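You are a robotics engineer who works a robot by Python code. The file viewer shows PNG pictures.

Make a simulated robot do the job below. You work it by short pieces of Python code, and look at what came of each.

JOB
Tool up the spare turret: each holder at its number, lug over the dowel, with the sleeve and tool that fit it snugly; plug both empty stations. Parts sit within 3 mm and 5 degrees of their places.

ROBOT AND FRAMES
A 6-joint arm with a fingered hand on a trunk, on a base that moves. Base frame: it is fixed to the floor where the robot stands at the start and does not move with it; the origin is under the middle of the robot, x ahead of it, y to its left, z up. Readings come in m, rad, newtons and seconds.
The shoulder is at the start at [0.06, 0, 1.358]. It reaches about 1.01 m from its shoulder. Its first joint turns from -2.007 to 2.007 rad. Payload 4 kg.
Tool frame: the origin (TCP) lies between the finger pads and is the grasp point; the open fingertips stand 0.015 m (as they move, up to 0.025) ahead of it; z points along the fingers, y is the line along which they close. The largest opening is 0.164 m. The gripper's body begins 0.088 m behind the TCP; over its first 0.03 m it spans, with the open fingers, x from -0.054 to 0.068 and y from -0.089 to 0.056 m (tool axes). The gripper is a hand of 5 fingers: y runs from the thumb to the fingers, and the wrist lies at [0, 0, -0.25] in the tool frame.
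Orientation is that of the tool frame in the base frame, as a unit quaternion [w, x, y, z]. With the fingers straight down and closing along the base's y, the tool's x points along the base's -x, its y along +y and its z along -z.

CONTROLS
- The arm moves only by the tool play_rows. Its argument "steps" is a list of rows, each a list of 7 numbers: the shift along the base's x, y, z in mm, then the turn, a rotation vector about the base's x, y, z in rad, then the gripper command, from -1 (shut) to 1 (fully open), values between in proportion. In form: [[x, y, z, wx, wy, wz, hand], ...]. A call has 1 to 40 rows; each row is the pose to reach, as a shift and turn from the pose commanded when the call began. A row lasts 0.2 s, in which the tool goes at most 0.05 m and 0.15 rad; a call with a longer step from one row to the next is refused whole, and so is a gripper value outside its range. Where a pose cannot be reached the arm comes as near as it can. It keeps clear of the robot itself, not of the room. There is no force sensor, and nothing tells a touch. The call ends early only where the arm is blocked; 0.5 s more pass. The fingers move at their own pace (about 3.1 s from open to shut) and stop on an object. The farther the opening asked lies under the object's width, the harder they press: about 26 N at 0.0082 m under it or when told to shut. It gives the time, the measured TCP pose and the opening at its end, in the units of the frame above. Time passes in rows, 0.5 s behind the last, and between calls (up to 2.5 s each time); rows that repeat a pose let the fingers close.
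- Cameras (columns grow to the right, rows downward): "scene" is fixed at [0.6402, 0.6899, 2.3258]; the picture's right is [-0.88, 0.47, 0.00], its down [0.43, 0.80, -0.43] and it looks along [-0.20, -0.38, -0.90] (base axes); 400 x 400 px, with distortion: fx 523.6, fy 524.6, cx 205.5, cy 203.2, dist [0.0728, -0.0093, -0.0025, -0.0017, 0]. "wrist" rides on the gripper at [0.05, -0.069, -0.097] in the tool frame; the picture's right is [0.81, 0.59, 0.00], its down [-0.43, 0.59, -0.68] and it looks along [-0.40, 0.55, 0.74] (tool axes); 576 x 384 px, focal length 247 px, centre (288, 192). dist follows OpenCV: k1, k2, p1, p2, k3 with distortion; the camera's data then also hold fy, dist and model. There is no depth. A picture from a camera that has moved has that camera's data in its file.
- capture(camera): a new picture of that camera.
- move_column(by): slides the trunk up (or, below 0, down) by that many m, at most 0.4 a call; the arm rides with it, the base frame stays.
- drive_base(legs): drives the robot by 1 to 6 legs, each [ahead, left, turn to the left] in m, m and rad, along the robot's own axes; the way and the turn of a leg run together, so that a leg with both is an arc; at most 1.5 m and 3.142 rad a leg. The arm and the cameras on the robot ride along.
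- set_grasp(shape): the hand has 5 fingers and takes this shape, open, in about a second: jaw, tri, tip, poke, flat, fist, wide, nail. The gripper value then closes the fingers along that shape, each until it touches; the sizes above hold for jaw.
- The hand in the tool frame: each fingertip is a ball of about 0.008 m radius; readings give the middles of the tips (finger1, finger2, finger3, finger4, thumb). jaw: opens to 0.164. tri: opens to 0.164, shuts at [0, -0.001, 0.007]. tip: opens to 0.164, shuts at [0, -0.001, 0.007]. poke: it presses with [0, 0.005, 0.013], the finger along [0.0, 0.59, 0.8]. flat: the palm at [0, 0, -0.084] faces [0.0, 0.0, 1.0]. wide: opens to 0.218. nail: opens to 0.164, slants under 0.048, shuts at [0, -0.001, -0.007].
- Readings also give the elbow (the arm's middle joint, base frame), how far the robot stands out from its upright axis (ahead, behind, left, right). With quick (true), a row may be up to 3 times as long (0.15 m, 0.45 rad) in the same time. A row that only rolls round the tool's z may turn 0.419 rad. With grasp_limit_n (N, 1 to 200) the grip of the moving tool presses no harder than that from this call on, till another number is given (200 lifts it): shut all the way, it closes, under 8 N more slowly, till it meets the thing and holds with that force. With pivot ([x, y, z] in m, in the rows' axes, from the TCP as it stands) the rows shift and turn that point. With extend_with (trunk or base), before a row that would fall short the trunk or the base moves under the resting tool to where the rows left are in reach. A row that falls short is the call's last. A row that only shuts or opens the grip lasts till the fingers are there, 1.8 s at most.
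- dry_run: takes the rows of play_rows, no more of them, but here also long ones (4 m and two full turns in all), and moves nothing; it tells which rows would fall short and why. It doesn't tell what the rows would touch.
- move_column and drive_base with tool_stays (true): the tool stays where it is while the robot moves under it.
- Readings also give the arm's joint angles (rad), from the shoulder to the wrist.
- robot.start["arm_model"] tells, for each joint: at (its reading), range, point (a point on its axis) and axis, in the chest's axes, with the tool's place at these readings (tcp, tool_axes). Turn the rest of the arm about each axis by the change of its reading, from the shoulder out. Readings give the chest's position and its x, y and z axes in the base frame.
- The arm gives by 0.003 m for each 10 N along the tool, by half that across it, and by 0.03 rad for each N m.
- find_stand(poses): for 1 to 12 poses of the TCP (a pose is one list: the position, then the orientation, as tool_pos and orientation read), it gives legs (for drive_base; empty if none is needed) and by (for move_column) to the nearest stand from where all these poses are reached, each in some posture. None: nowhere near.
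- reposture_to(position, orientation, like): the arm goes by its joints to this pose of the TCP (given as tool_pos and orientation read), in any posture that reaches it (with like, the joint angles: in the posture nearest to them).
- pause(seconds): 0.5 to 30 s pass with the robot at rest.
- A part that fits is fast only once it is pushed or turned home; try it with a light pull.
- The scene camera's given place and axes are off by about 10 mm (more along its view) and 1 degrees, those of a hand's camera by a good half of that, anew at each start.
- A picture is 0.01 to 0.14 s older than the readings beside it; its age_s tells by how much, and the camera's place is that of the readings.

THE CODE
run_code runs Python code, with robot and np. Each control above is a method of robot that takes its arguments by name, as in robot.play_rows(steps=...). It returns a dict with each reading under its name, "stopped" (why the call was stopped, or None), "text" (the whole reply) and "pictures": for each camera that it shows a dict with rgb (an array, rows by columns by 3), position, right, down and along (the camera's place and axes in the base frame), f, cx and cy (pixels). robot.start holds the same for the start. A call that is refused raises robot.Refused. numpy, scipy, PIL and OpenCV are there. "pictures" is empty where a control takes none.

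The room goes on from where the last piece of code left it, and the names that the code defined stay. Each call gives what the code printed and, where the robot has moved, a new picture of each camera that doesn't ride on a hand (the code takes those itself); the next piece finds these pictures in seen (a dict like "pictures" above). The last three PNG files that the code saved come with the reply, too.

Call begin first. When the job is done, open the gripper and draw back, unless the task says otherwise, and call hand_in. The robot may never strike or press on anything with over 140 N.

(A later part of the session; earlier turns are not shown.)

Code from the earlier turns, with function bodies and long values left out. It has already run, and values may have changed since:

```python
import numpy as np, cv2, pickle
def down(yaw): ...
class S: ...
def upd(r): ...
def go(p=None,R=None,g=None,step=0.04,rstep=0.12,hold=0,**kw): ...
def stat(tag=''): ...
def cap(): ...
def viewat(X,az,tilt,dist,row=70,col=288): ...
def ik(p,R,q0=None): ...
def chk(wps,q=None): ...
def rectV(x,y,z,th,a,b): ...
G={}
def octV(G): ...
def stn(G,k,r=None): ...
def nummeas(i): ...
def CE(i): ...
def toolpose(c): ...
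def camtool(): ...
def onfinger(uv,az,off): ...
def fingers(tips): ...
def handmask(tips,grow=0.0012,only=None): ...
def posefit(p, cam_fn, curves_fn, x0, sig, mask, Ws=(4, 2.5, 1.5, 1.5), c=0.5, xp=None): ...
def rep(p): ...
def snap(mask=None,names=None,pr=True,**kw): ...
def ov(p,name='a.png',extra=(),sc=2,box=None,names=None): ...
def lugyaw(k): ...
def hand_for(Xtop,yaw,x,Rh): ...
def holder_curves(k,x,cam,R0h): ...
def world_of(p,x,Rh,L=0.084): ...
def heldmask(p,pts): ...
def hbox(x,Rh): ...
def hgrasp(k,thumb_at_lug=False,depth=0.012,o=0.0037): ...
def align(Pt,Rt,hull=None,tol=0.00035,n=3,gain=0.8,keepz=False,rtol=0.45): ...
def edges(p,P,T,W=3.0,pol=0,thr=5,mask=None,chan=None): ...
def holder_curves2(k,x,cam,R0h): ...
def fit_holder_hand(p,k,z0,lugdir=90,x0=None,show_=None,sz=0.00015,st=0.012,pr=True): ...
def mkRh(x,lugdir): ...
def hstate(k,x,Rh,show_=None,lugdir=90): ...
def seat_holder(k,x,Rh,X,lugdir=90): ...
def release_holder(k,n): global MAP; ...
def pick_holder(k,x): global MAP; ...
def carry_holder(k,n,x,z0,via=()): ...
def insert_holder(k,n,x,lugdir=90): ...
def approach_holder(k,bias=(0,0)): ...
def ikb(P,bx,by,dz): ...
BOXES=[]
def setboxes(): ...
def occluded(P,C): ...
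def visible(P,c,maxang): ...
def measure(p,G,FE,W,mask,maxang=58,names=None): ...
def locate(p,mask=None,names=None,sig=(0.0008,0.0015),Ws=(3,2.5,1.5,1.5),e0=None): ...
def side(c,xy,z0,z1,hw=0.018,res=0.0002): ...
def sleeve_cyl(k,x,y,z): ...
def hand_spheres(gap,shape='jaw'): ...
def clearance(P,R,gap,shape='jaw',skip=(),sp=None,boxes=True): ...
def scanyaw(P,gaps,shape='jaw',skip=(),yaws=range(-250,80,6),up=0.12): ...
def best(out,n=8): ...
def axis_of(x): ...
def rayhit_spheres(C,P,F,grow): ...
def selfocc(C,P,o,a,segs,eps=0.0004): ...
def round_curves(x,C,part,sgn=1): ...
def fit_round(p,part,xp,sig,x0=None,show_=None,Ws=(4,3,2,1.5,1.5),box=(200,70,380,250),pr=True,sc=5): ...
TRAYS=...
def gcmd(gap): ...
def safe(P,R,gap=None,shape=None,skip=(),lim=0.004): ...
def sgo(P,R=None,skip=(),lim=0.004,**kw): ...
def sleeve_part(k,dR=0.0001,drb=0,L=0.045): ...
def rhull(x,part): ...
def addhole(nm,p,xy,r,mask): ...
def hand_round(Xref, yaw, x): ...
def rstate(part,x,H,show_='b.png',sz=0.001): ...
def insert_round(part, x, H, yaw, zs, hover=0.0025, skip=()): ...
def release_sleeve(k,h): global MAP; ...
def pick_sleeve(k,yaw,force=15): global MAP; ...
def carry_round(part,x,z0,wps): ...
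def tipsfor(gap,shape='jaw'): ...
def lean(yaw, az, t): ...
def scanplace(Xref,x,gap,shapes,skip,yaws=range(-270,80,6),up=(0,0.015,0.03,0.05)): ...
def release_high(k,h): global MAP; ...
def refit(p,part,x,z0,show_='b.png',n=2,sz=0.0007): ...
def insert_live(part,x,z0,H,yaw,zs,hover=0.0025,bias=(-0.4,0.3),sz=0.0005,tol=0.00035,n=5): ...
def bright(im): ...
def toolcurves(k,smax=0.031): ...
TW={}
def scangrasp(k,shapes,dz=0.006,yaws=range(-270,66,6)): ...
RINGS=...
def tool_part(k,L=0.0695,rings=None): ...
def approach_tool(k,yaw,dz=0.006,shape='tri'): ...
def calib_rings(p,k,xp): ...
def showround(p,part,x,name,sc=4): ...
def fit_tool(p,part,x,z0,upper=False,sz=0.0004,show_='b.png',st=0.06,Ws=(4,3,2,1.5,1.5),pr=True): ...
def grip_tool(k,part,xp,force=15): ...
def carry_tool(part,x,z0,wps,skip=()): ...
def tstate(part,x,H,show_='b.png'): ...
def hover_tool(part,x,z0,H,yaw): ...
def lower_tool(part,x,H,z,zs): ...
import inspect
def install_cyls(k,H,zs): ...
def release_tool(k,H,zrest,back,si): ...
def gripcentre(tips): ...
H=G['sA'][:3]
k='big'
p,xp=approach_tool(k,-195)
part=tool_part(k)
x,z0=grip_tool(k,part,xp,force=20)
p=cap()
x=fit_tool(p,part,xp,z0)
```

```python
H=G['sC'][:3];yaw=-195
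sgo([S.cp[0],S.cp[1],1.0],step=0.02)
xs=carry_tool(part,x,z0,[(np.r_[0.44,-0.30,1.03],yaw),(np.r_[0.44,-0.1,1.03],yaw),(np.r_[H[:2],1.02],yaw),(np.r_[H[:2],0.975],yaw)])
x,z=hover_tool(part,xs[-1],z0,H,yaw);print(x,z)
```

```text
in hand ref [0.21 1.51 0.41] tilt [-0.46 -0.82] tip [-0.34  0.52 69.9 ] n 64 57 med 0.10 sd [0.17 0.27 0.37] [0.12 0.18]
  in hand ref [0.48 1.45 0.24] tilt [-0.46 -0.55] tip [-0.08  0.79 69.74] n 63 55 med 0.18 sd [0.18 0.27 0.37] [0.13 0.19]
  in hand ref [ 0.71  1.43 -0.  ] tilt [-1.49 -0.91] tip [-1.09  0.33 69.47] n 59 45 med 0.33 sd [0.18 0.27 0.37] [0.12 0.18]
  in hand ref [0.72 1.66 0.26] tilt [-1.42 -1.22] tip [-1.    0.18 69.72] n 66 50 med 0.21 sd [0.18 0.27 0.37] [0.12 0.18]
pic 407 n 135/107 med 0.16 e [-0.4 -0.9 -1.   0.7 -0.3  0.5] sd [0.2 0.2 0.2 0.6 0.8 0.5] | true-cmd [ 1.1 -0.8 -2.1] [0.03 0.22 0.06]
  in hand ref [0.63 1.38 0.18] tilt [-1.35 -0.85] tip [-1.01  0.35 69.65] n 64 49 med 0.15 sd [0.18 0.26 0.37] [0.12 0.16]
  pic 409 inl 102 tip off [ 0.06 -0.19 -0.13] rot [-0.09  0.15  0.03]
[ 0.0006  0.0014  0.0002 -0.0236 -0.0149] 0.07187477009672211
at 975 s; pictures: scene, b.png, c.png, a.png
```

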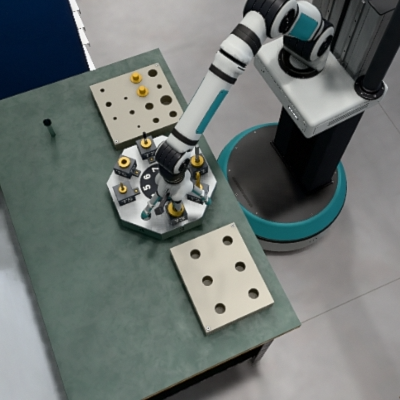

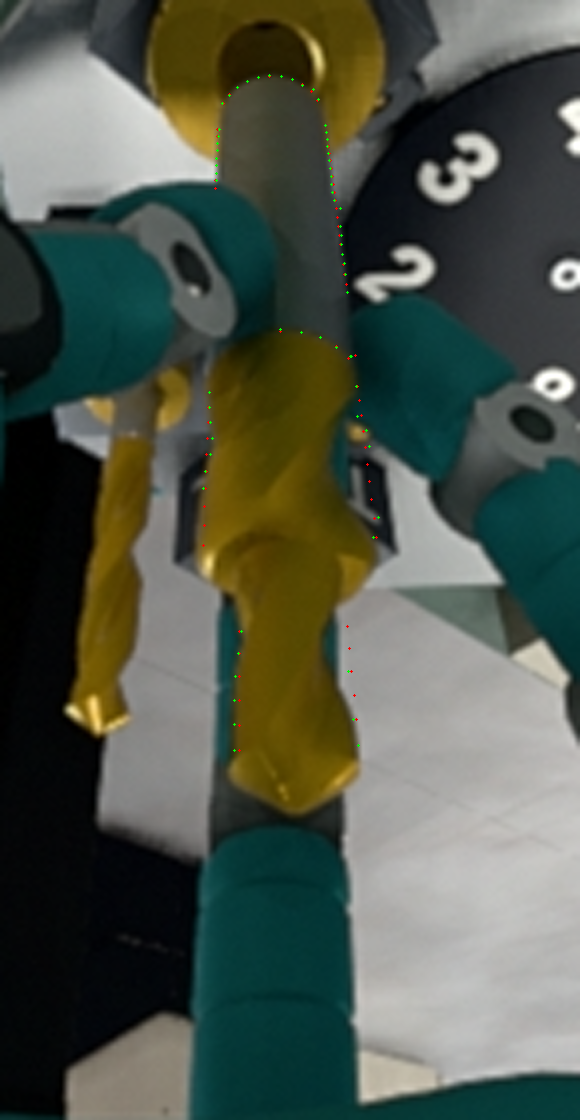

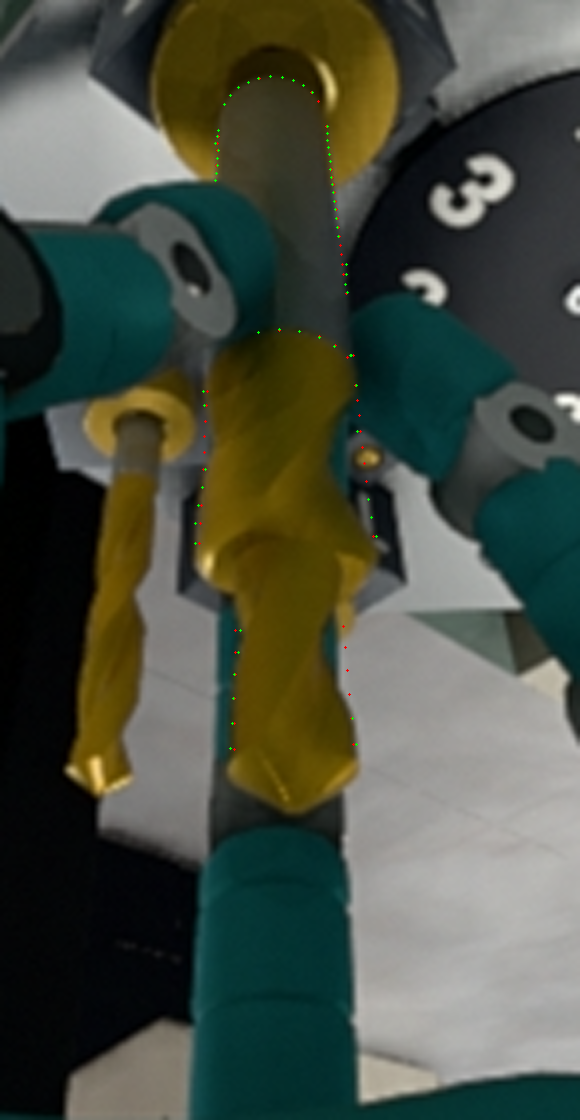

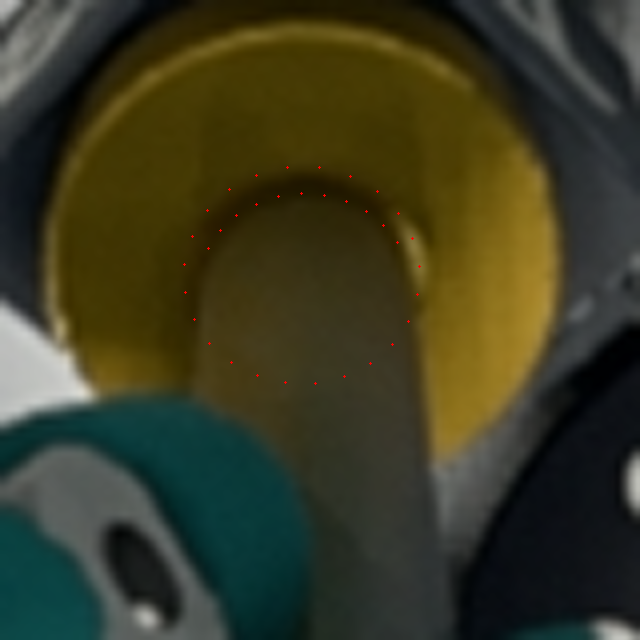

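```python
ok,z=lower_tool(part,x,H,z,[0.0675,0.0645,0.058]);print(ok,z)
if ok: ok,z=lower_tool(part,x,H,z,[0.048,0.038,0.028,0.024,0.022,0.0205,0.019]);print(ok,z)
stat()
```

```text
pic 410 inl 109 ref-H mm [-0.7  0.4 67.4] true-cmd [ 0.2 -0.  -2.5] slip [-0.1 -0.1  0. ] [0.8 0.4]
   pic 411 inl 103 ref-H mm [-0.4  0.4 65.4] true-cmd [ 0.5 -0.  -1.6] slip [-0.2 -0.1 -0. ] [0.7 0.4]
   pic 412 inl 118 ref-H mm [-0.2  0.6 57.7] true-cmd [ 0.8  0.2 -1.9] slip [-0.3 -0.1  0.1] [0.6 0.4]
True 0.05774369108672395
   pic 413 inl 104 ref-H mm [-0.6 -0.1 47.6] true-cmd [ 0.3 -0.5 -2.3] slip [-0.2 -0.2 -0.1] [0.6 0.4]
   pic 414 inl 116 ref-H mm [ 0.2  0.  38.4] true-cmd [ 1.2 -0.3 -1.8] slip [-0.2 -0.2 -0.1] [0.3 0.2]
   pic 415 inl 104 ref-H mm [-0.3 -0.  27.8] true-cmd [ 0.6 -0.4 -2. ] slip [-0.3 -0.2 -0.3] [0.2 0.1]
   pic 416 inl 102 ref-H mm [-0.4 -0.2 23.6] true-cmd [ 0.6 -0.6 -2.3] slip [-0.2 -0.2 -0.3] [0.2 0.1]
   pic 417 inl 99 ref-H mm [-0.4 -0.4 22. ] true-cmd [ 0.6 -0.8 -2.3] slip [-0.2 -0.2 -0.1] [-0. -0.]
   pic 418 inl 97 ref-H mm [ 0.1 -0.4 22. ] true-cmd [ 1.  -0.8 -0.8] slip [-0.2 -0.1 -0.2] [0. 0.]
   pic 419 inl 105 ref-H mm [ 0.3 -0.5 21.5] true-cmd [ 1.3 -0.8  1.6] slip [-0.4 -0.  -0.6] [-0. -0.]
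RESIST at 22.1
False 0.021460095938026114
 pos [0.4061 0.076  0.8992] err mm [ 2.1 -0.9  1.2] rot err deg [0.02 0.03 0.08] gap 0.0145 j [-0.351, 0.677, 0.0, 1.644, -0.035, 0.81, 2.208] t 988.1
at 988 s; pictures: scene, b.png
```

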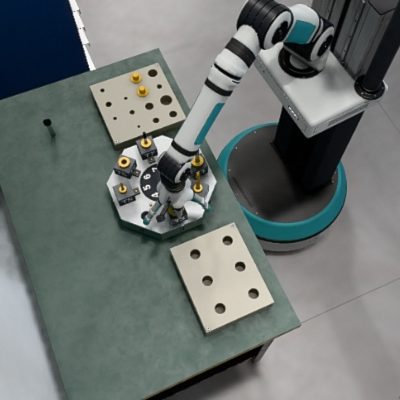

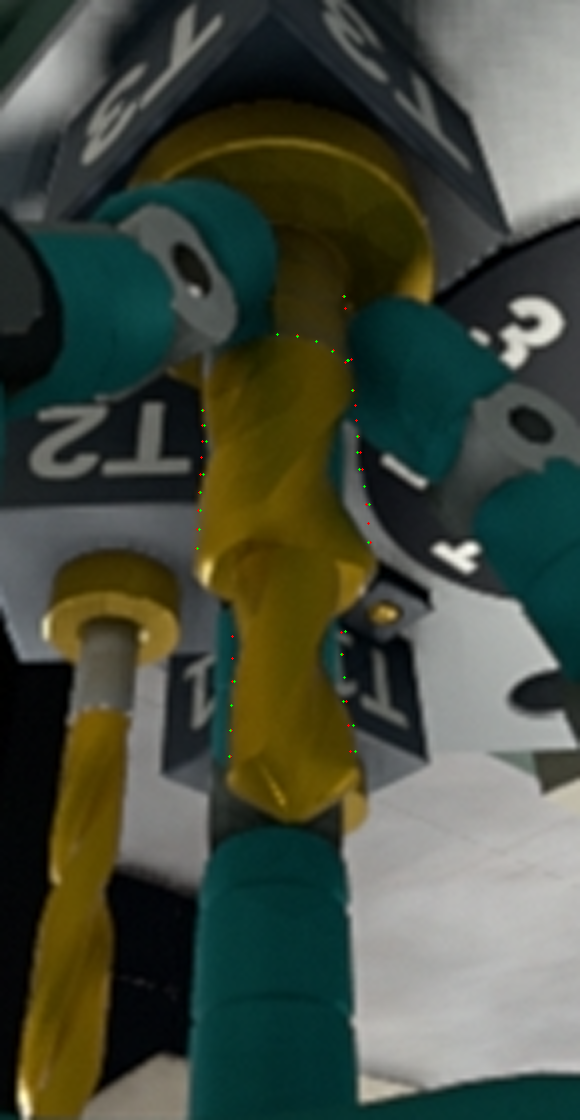

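```python
p=release_tool('big',H,0.0215,0.003,'siC')
sgo([S.cp[0],S.cp[1],1.04])
print(S.r['text'])
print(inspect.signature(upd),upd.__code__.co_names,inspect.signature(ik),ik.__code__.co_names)
print(BOXES.keys() if isinstance(BOXES,dict) else BOXES, TRAYS)
```

```text
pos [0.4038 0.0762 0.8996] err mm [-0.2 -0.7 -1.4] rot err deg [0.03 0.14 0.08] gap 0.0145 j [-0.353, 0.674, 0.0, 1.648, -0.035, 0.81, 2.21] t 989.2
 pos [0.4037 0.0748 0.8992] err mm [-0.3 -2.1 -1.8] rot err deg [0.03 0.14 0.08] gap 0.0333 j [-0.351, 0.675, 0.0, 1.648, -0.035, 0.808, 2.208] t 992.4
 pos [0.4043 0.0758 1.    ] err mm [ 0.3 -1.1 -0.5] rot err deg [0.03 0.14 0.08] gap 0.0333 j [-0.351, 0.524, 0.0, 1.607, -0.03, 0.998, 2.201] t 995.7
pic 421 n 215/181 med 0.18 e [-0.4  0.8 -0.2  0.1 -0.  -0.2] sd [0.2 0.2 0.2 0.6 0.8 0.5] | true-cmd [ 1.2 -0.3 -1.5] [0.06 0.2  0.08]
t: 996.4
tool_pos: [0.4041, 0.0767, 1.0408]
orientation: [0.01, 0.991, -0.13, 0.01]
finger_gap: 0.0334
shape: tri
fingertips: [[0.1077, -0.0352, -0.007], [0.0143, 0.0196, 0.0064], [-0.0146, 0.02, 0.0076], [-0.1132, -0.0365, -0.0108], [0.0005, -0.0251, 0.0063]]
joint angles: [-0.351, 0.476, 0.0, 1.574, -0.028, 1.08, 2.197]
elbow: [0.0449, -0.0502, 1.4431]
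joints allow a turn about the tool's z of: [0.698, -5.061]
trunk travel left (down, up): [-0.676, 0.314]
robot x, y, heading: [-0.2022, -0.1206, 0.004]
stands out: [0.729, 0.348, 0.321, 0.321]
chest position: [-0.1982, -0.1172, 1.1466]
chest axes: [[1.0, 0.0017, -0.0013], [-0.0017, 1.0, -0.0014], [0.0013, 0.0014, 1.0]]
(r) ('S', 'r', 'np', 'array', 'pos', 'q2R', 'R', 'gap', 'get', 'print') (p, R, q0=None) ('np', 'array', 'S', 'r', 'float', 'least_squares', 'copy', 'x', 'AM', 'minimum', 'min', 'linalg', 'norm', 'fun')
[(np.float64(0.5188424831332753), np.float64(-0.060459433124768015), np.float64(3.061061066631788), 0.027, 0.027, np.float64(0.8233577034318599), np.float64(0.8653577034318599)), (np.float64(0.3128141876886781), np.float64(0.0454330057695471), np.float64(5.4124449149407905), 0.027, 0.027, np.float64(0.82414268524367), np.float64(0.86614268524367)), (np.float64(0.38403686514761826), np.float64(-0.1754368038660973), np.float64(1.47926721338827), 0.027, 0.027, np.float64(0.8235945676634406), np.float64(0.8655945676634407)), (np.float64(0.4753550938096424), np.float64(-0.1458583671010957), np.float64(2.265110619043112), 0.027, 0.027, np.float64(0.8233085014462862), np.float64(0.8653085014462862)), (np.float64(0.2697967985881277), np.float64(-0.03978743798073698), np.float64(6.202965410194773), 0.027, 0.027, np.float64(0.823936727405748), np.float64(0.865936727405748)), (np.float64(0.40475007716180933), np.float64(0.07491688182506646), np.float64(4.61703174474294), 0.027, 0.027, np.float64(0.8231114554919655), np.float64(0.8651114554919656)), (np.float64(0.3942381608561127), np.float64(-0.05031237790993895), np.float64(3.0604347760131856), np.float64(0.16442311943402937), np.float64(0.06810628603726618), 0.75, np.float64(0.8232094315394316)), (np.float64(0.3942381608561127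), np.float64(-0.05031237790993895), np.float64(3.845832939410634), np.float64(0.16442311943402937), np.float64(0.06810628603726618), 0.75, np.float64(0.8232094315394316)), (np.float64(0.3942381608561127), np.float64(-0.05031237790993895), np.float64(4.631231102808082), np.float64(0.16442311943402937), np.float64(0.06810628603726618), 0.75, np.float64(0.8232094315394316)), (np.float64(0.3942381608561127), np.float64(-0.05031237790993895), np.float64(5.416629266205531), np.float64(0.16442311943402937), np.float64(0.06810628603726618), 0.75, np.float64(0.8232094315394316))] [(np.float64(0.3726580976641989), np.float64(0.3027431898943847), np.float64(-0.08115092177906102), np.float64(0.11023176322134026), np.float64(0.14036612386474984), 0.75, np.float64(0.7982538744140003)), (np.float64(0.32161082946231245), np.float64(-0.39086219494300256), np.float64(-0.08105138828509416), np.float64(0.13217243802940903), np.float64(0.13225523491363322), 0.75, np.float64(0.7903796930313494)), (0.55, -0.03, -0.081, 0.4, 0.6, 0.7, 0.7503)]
at 996 s; pictures: scene, a.png
```

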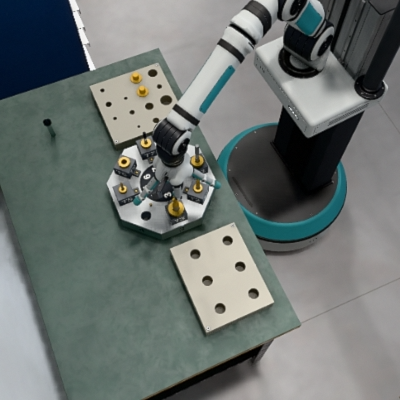

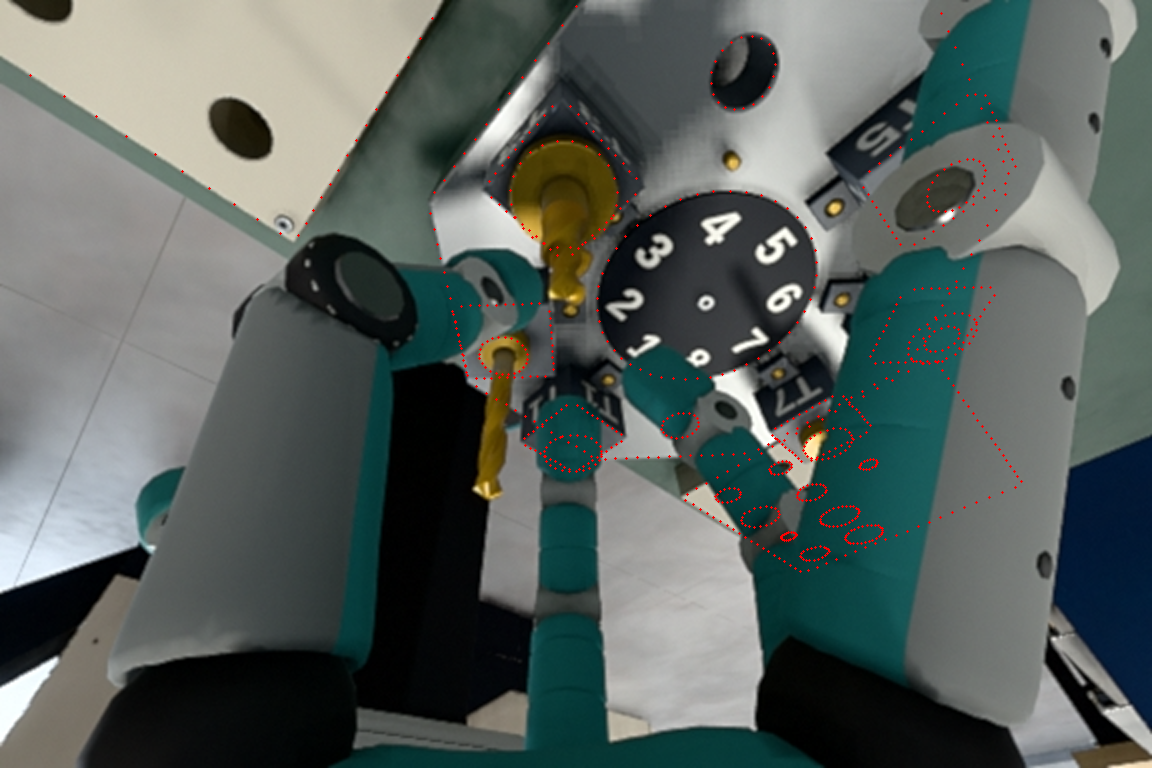

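```python
sgo([0.42,-0.33,1.04],down(-150))
r=robot.drive_base(legs=[[0.14,-0.04,0]]);print(r['stopped']);upd(r);S.cp=S.pos.copy();S.cR=S.R
print(r['text'])
for zz,yy in ((0.82,-150),(0.95,-150),(1.0,-150)): print(chk([(np.r_[TW['cs'][:2],zz],down(yy))]))
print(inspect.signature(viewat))
```

```text
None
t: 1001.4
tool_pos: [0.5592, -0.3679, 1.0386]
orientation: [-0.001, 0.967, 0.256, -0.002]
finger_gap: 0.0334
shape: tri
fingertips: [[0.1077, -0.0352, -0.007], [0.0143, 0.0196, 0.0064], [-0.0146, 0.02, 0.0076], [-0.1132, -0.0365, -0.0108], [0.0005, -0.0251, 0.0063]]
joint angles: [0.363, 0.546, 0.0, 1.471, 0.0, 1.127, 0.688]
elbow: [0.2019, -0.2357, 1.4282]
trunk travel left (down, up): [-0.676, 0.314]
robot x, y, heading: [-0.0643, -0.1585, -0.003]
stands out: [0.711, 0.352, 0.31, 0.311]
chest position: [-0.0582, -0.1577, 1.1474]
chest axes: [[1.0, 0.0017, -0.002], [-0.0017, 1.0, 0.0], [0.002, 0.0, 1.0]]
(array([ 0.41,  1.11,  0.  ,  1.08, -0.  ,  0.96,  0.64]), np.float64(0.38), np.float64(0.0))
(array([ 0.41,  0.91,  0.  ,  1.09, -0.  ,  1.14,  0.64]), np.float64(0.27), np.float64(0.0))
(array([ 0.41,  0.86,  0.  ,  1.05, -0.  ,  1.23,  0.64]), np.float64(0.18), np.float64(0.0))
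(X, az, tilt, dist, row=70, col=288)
at 1001 s; pictures: scene
```

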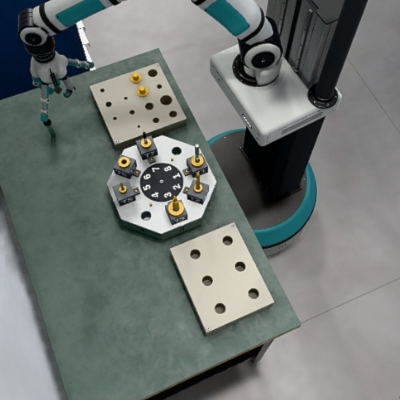

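```python
k='cs';part=tool_part(k);print(part['curves'])
def pred_x(p,W):
    ax=p['tR'].inv().apply(np.array([0,0,-1.]));return np.r_[p['tR'].inv().apply(W[:3]-p['tp']),ax[:2]/ax[2]]
res=[]
sgo([0.60,-0.42,0.98],down(-170),g=gcmd(0.025+0.016))
for j,yy in enumerate((-170,-245)):
    sgo([TW[k][0],TW[k][1],0.93],down(yy));sgo([TW[k][0],TW[k][1],0.885],hold=1)
    p=cap();locate(p);rep(p);xp=pred_x(p,TW[k])
    x=fit_round(p,part,xp,[0.003,0.003,0.0005,0.005,0.005],show_='bc'[j]+'.png',box=(235,20,345,200),sc=5)
    W=p['tp']+p['tR'].apply(x[:3]);res.append(W);print(np.round(W,4))
ov(p)
```

```text
[('l', 0.0079, 0.002, 0.016, 6, 1.0), ('l', 0.0079, 0.018, 0.0665, 20, 1.0), ('c', 0.0079, 0.0689, -60, 60, 11, 1.0, 0)]
pic 422 n 25/22 med 0.10 e [-0.3  0.   0.1  0.4 -0.3  0.2] sd [0.5 0.5 0.6 1.3 1.1 1.2] | true-cmd [-1.3 -1.8 -1.5] [-0.15 -0.05  0.51]
  in hand ref [ 0.46 -1.76 63.89] tilt [ 0.11 -0.19] tip [  0.6   -1.99 133.39] n 51 48 med 0.09 sd [0.26 0.33 0.48] [0.21 0.24]
[ 0.631  -0.4316  0.8196]
pic 423 n 42/32 med 0.13 e [-0.1 -0.4 -0.3 -0.5  1.3  0.3] sd [0.4 0.5 0.5 1.1 1.1 1.1] | true-cmd [-0.1 -2.2 -1.1] [-0.14  0.47  0.28]
  in hand ref [-1.68  0.09 64.29] tilt [ 0.1  -0.64] tip [ -1.57  -0.69 133.79] n 55 53 med 0.17 sd [0.25 0.3  0.48] [0.21 0.24]
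[ 0.6306 -0.4324  0.8196]
at 1008 s; pictures: scene, b.png, c.png, a.png
```

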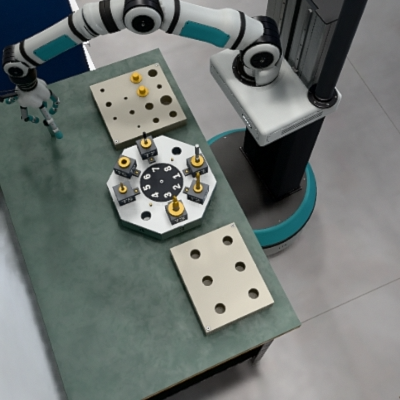

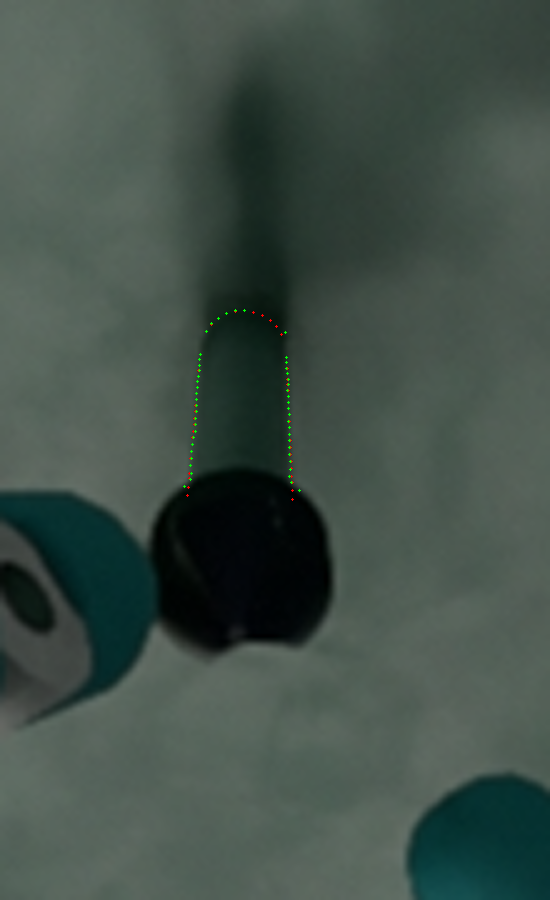

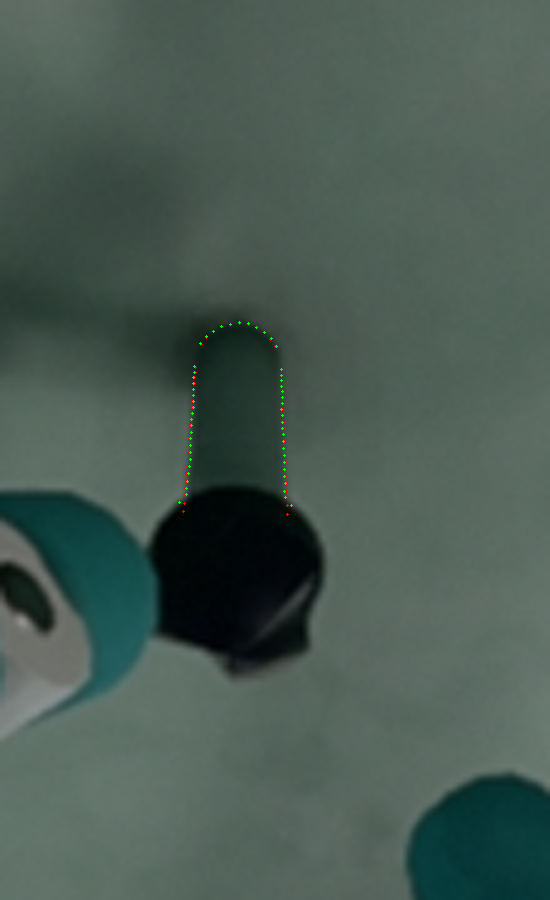

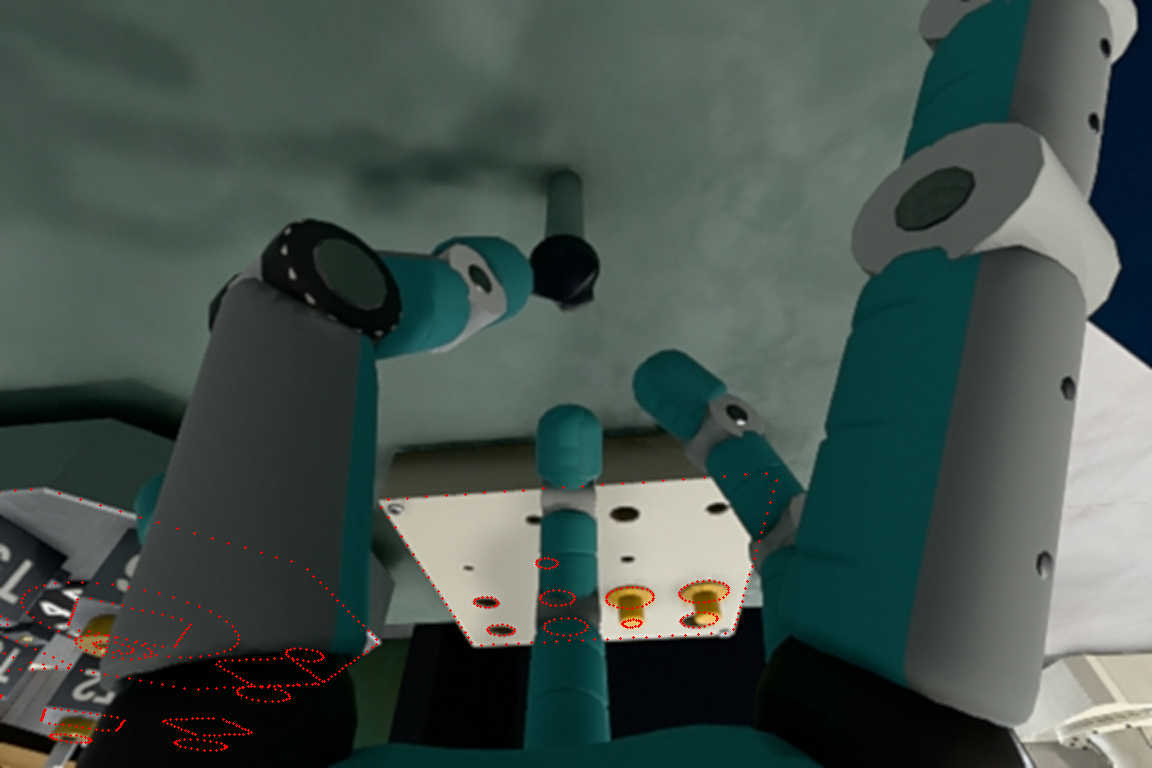

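```python
TW[k][:3]=np.mean(res,0);TW[k][3:5]=0
tgt=np.array([0,0.0006])
for zt in (0.865,0.845,0.8185,0.8185,0.8185):
    d=p['tR'].apply(np.r_[x[:2]-tgt,0]);d[2]=zt-p['tp'][2]
    if zt==0.8185 and np.linalg.norm(d)<0.0007: break
    sgo(S.cp+d,skip=(k,),step=0.006,hold=1)
    p=cap();locate(p);rep(p);xp=pred_x(p,TW[k])
    x=fit_round(p,part,xp,[0.002,0.002,0.0005,0.005,0.005],show_='b.png',box=part['box'],sc=4,Ws=(3,2,1.5,1.5))
ov(p);stat()
```

```text
pic 424 n 18/18 med 0.06 e [ 0.5 -0.3 -1.   0.1 -1.3  0.5] sd [0.7 0.6 0.5 1.2 1.3 1.2] | true-cmd [-0.1 -2.9 -1.3] [-0.12  0.35  0.31]
  in hand ref [-0.54  0.45 45.56] tilt [ 0.05 -0.58] tip [ -0.48  -0.24 115.06] n 55 53 med 0.15 sd [0.24 0.29 0.48] [0.2  0.24]
pic 425 n 13/13 med 0.05 e [-0.   0.   0.1  0.3  0.1  0.2] sd [0.7 0.8 0.5 1.3 1.3 1.4] | true-cmd [ 0.5 -2.5 -1.3] [-0.14  0.3   0.41]
  in hand ref [-0.24  1.56 25.75] tilt [ 0.05 -0.55] tip [-0.19  0.88 95.24] n 55 54 med 0.17 sd [0.23 0.29 0.47] [0.19 0.23]
pic 426 n 10/10 med 0.04 e [ 0.2 -0.  -0.4  0.1 -0.5  0. ] sd [0.7 0.8 0.5 1.3 1.3 1.5] | true-cmd [-0.3 -2.8 -1.3] [-0.09  0.25  0.25]
  in hand ref [-0.08  0.25 -0.53] tilt [ 0.11 -0.49] tip [ 0.05 -0.34 68.97] n 54 51 med 0.20 sd [0.22 0.28 0.46] [0.19 0.23]
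 pos [ 0.63   -0.4306  0.819 ] err mm [-0.8 -1.2 -0.8] rot err deg [-0.13  0.22  0.32] gap 0.0402 j [0.41, 1.108, 0.0, 1.07, -0.003, 0.965, 2.293] t 1011.4
at 1011 s; pictures: scene, b.png, a.png
```

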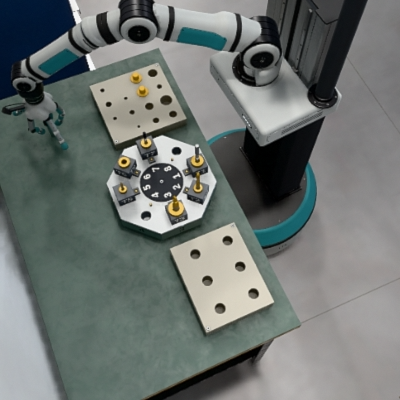

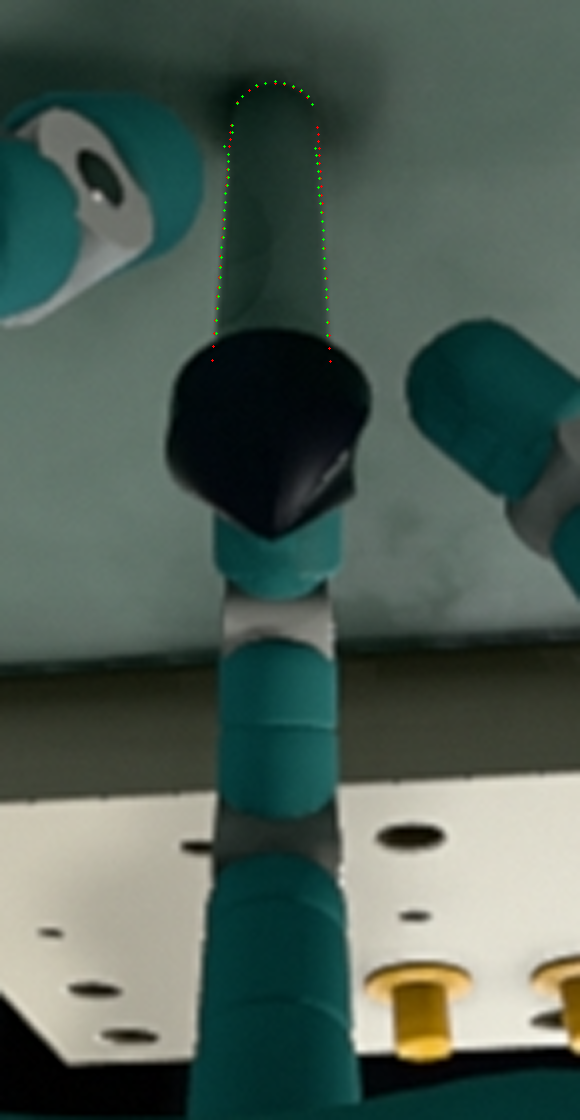

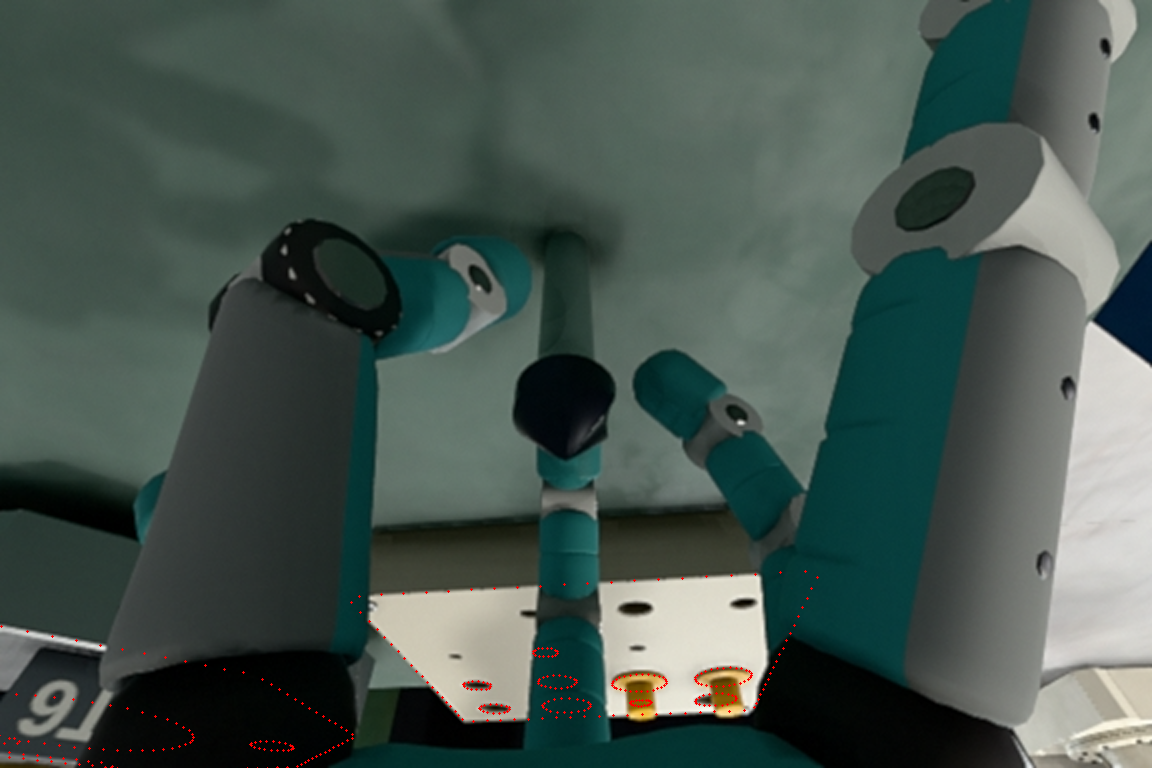

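```python
xp=x.copy()
RINGS[k]=[(0.0124,-0.006,-80,80,1.0)];calib_rings(p,k,xp);part=tool_part(k);showround(p,part,xp,'c.png')
go(g=gcmd(0.022),hold=1,grasp_limit_n=6);go(g=-1,hold=2,grasp_limit_n=6);stat()
x,z0=grip_tool(k,part,xp,force=16)
print(gripcentre(S.r['fingertips']))
```

```text
ring -0.006 -> [-0.0053] (9, 8)
 pos [ 0.63   -0.4305  0.8187] err mm [-0.8 -1.1 -1.1] rot err deg [-0.07  0.32  0.32] gap 0.0125 j [0.41, 1.108, 0.0, 1.07, -0.003, 0.965, 2.293] t 1014.8
 pos [ 0.63   -0.4305  0.8193] err mm [-0.8 -1.1 -0.5] rot err deg [-0.07  0.32  0.32] gap 0.0128 j [0.41, 1.11, 0.0, 1.07, -0.003, 0.963, 2.293] t 1015.7
[[0.0903, -0.0288, 0.0039], [0.008, 0.0105, 0.0061], [-0.0077, 0.0112, 0.0068], [-0.0898, -0.0289, 0.0049], [0.0003, -0.0121, 0.0058]]
pic 427 n 7/7 med 0.07 e [-0.1  0.   0.2 -0.   0.2 -0. ] sd [0.7 0.8 0.5 1.4 1.3 1.5] | true-cmd [-1.3 -2.2 -2.4] [-0.02  0.27  0.37]
z0 -0.00224943224268892
  in hand ref [ 0.35  0.43 -2.25] tilt [ 0.86 -0.37] tip [ 1.39 -0.02 67.24] n 5 4 med 0.09 sd [0.49 0.9  0.4 ] [2.18 2.67]
 pos [ 0.6307 -0.4314  0.869 ] err mm [-0.1 -2.  -0.8] rot err deg [-0.07  0.32  0.32] gap 0.0124 j [0.408, 1.023, 0.0, 1.096, -0.003, 1.025, 2.293] t 1019.1
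  in hand ref [ 0.59  0.4  -2.25] tilt [ 0.29 -0.95] tip [ 0.94 -0.76 67.24] n 5 5 med 0.02 sd [0.46 0.87 0.4 ] [2.01 2.66]
  in hand ref [ 0.45  0.39 -1.99] tilt [ 0.88 -0.88] tip [ 1.52 -0.67 67.49] n 45 45 med 0.12 sd [0.19 0.31 0.38] [0.15 0.21]
(array([-0.0003,  0.0007]), np.float64(0.012830884567256827))
at 1019 s; pictures: scene, c.png, a.png, b.png
```

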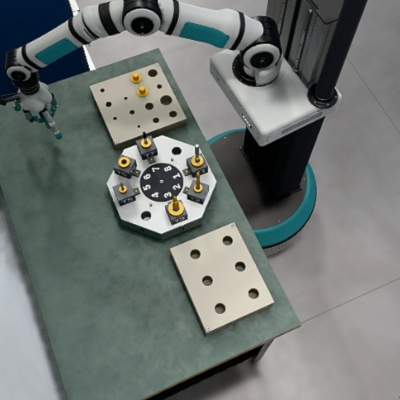

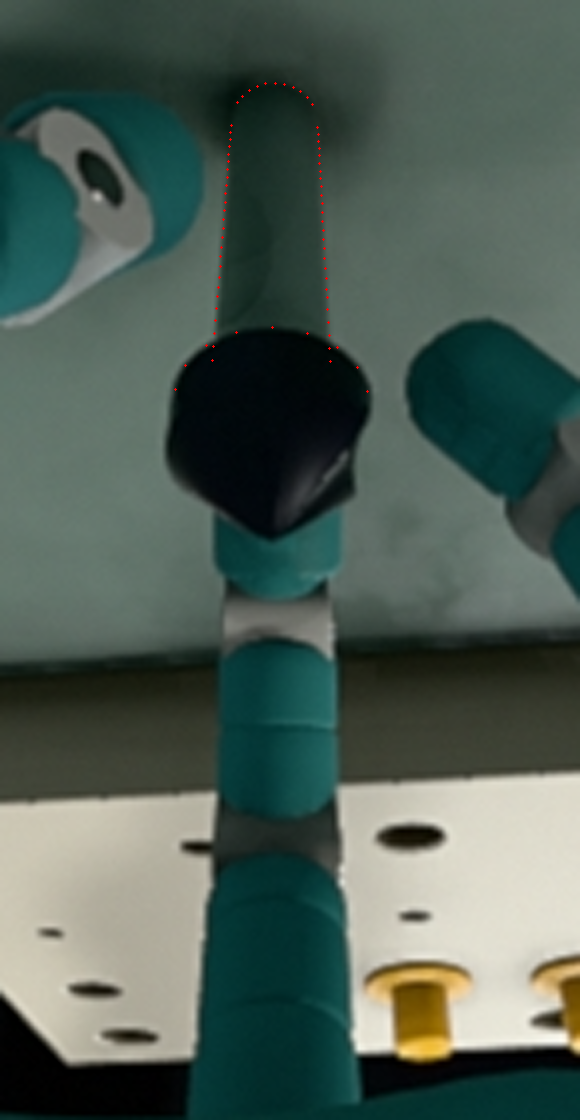

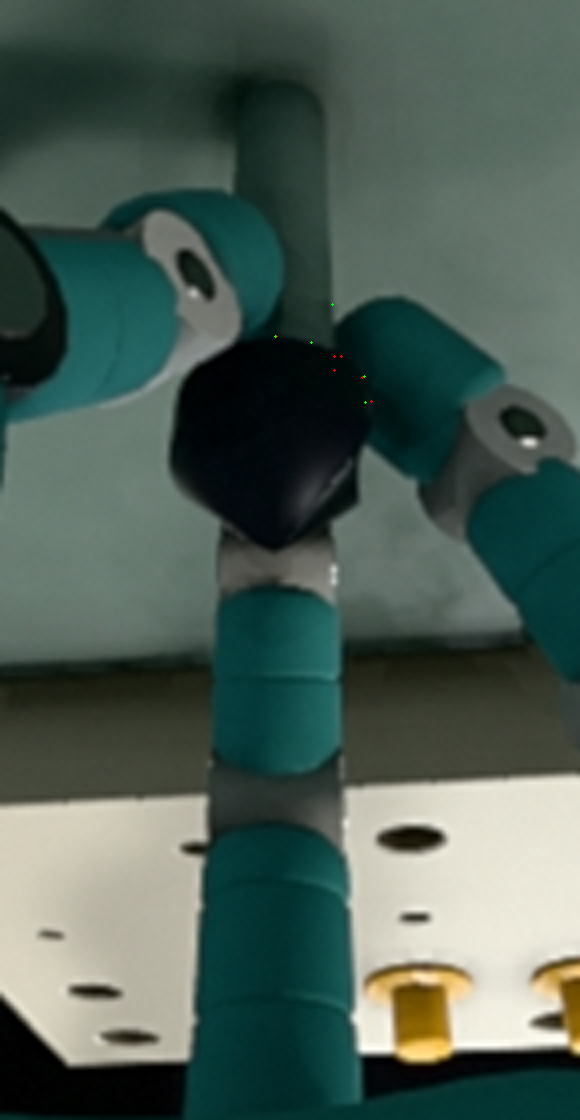

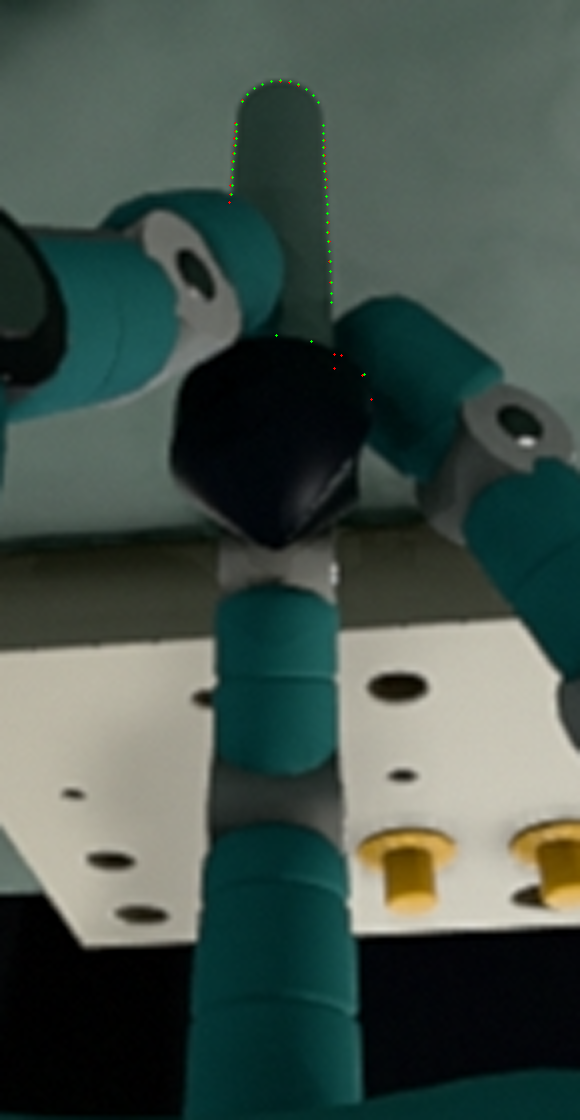

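```python
z0=-0.0018;H=G['sD'][:3]
print(scanplace(H+[0,0,0.02],x,0.04,('tri','tri2'),('sD',),yaws=range(-255,-170,8),up=(0,0.015,0.03,0.05,0.07,0.09)))
yaw=-225
sgo([S.cp[0],S.cp[1],0.97],step=0.02)
xs=carry_tool(part,x,z0,[(np.r_[0.55,-0.28,1.0],yaw),(np.r_[H[:2],1.0],yaw),(np.r_[H[:2],0.975],yaw)])
x,z=hover_tool(part,xs[-1],z0,H,yaw);print(x,z)
```

```text
[(-255, 13.0, 'T6'), (-247, 13.0, 'T6'), (-239, 13.0, 'T6'), (-231, 13.0, 'T6'), (-223, 13.0, 'T6'), (-215, 13.0, 'T6'), (-207, 13.0, 'T6'), (-199, 12.9, 'T6'), (-191, 12.9, 'T6'), (-183, 12.9, 'T6'), (-175, 12.9, 'T6')]
  in hand ref [ 0.14  0.23 -1.77] tilt [ 1.3  -0.89] tip [ 1.71 -0.85 67.7 ] n 45 41 med 0.15 sd [0.19 0.31 0.38] [0.16 0.21]
  in hand ref [ 0.42  0.5  -1.71] tilt [ 0.92 -0.87] tip [ 1.54 -0.56 67.77] n 43 37 med 0.29 sd [0.19 0.32 0.39] [0.15 0.22]
  in hand ref [ 0.69  0.78 -1.7 ] tilt [ 0.77 -1.31] tip [ 1.62 -0.82 67.77] n 45 40 med 0.24 sd [0.19 0.32 0.38] [0.15 0.22]
pic 431 n 311/246 med 0.27 e [ 0.8 -0.3 -0.2 -1.4 -0.4  1.1] sd [0.1 0.1 0.1 0.3 0.6 0.3] | true-cmd [-0.6 -1.8 -1.5] [-0.18  0.11  0.12]
  in hand ref [ 0.66  0.59 -1.77] tilt [ 0.86 -1.16] tip [ 1.7  -0.82 67.71] n 44 42 med 0.10 sd [0.19 0.32 0.38] [0.14 0.22]
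  pic 433 inl 210 tip off [-0.18  0.41  0.03] rot [-0.02  0.    0.11]
  pic 434 inl 212 tip off [ 0.22  0.34 -0.27] rot [-0.01 -0.02  0.08]
  pic 435 inl 216 tip off [ 0.35 -0.59 -0.57] rot [-0.02 -0.02  0.1 ]
  pic 436 inl 216 tip off [-0.03 -0.27  0.02] rot [-0.01 -0.02  0.09]
[ 0.0007  0.0006 -0.0018  0.0149 -0.0203] 0.07202380630392263
at 1030 s; pictures: scene, b.png, c.png, a.png
```

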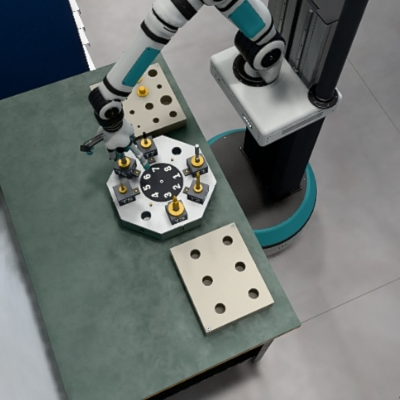

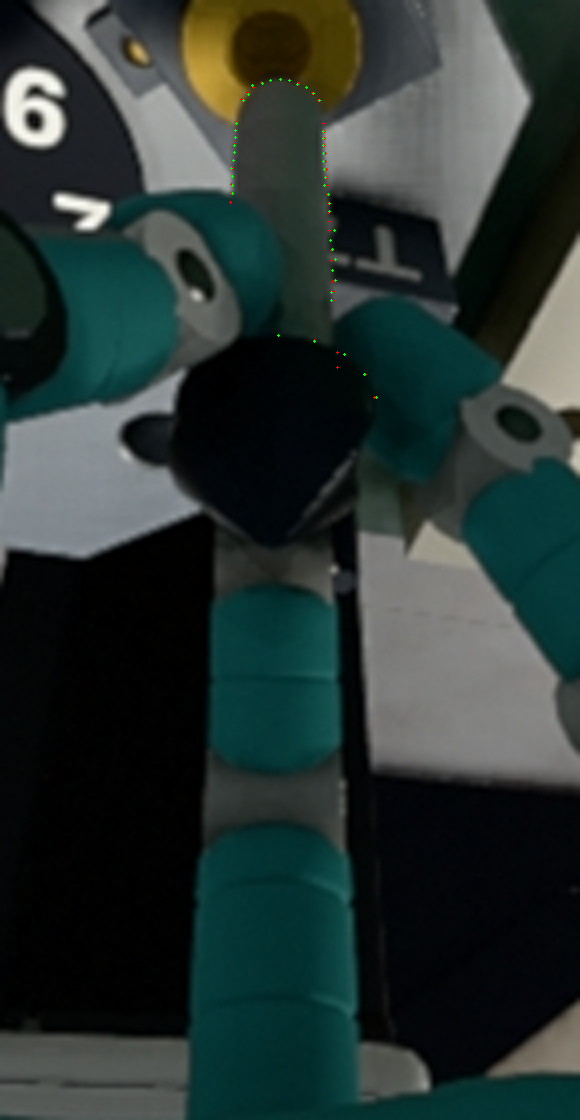

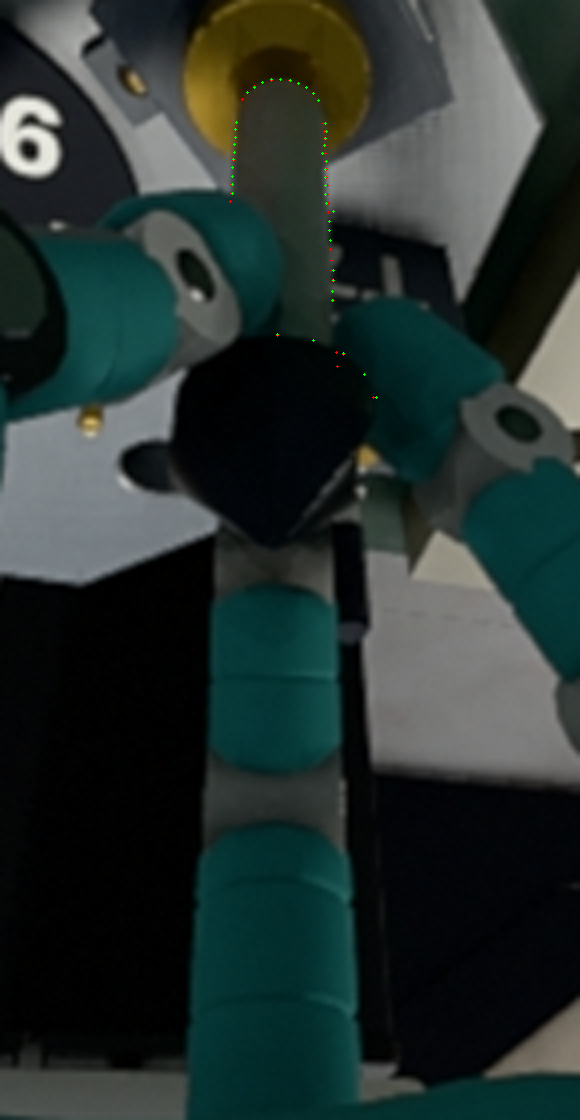

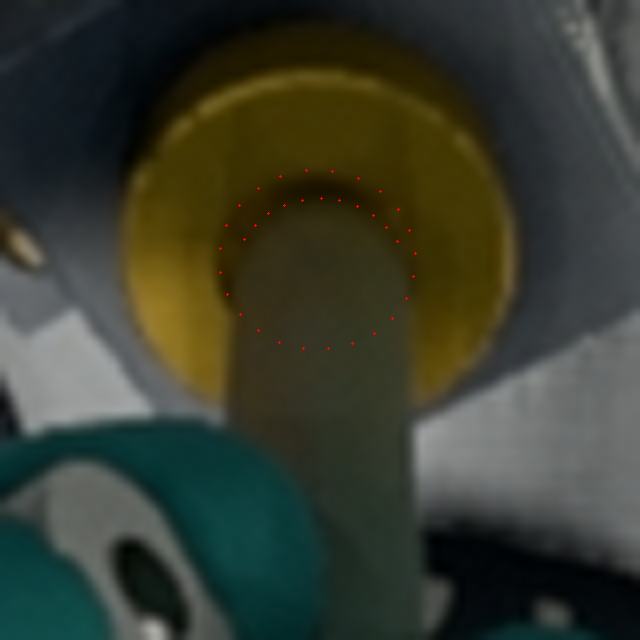

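```python
ok,z=lower_tool(part,x,H,z,[0.0675,0.0645,0.058]);print(ok,z)
if ok: ok,z=lower_tool(part,x,H,z,[0.048,0.038,0.028,0.024,0.022,0.0205,0.0192]);print(ok,z)
stat()
```

```text
pic 437 inl 206 ref-H mm [-0.1 -0.3 67.8] true-cmd [ 0.5 -2.2 -1.1] slip [-0.1 -0.   0.1] [-0.2 -0.1]
   pic 438 inl 197 ref-H mm [-0.2  0.4 64.5] true-cmd [ 0.4 -1.5 -1. ] slip [ 0.1 -0.1 -0.2] [ 0.  -0.1]
   pic 439 inl 200 ref-H mm [-0.1  0.2 57.7] true-cmd [ 0.5 -1.7 -1.3] slip [-0.   0.1  0. ] [0.  0.1]
True 0.05768882883552662
   pic 440 inl 180 ref-H mm [-0.4  0.4 47.8] true-cmd [ 0.2 -1.5 -1.5] slip [-0.1 -0.1 -0. ] [0.3 0.2]
   pic 441 inl 165 ref-H mm [-0.2  0.4 38.1] true-cmd [ 0.4 -1.5 -1.4] slip [-0.1 -0.1 -0. ] [0. 0.]
   pic 442 inl 149 ref-H mm [-0.4  0.6 28.1] true-cmd [ 0.1 -1.3 -1.3] slip [-0.1 -0.1 -0.1] [-0. -0.]
   pic 443 inl 133 ref-H mm [-0.1  0.1 23.6] true-cmd [ 0.5 -1.8 -1.8] slip [-0. -0.  0.] [-0. -0.]
   pic 444 inl 122 ref-H mm [-0.5  0.4 22.2] true-cmd [ 0.  -1.5 -1.6] slip [ 0.1  0.1 -0.2] [0.1 0.1]
   pic 445 inl 127 ref-H mm [ 0.2  0.2 21.6] true-cmd [ 0.7 -1.7 -0.5] slip [ 0.1  0.  -0.1] [0. 0.]
   pic 446 inl 131 ref-H mm [ 0.2  0.5 20.9] true-cmd [ 0.7 -1.4  1.2] slip [-0.  -0.  -0.3] [-0. -0.]
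RESIST at 21.2
False 0.020913608798267536
 pos [ 0.475  -0.1449  0.8978] err mm [ 0.  -1.9  2.2] rot err deg [-0.04 -0.21  0.12] gap 0.0125 j [-0.026, 0.487, 0.0, 1.986, -0.003, 0.691, 2.386] t 1040.7
at 1041 s; pictures: scene, b.png
```

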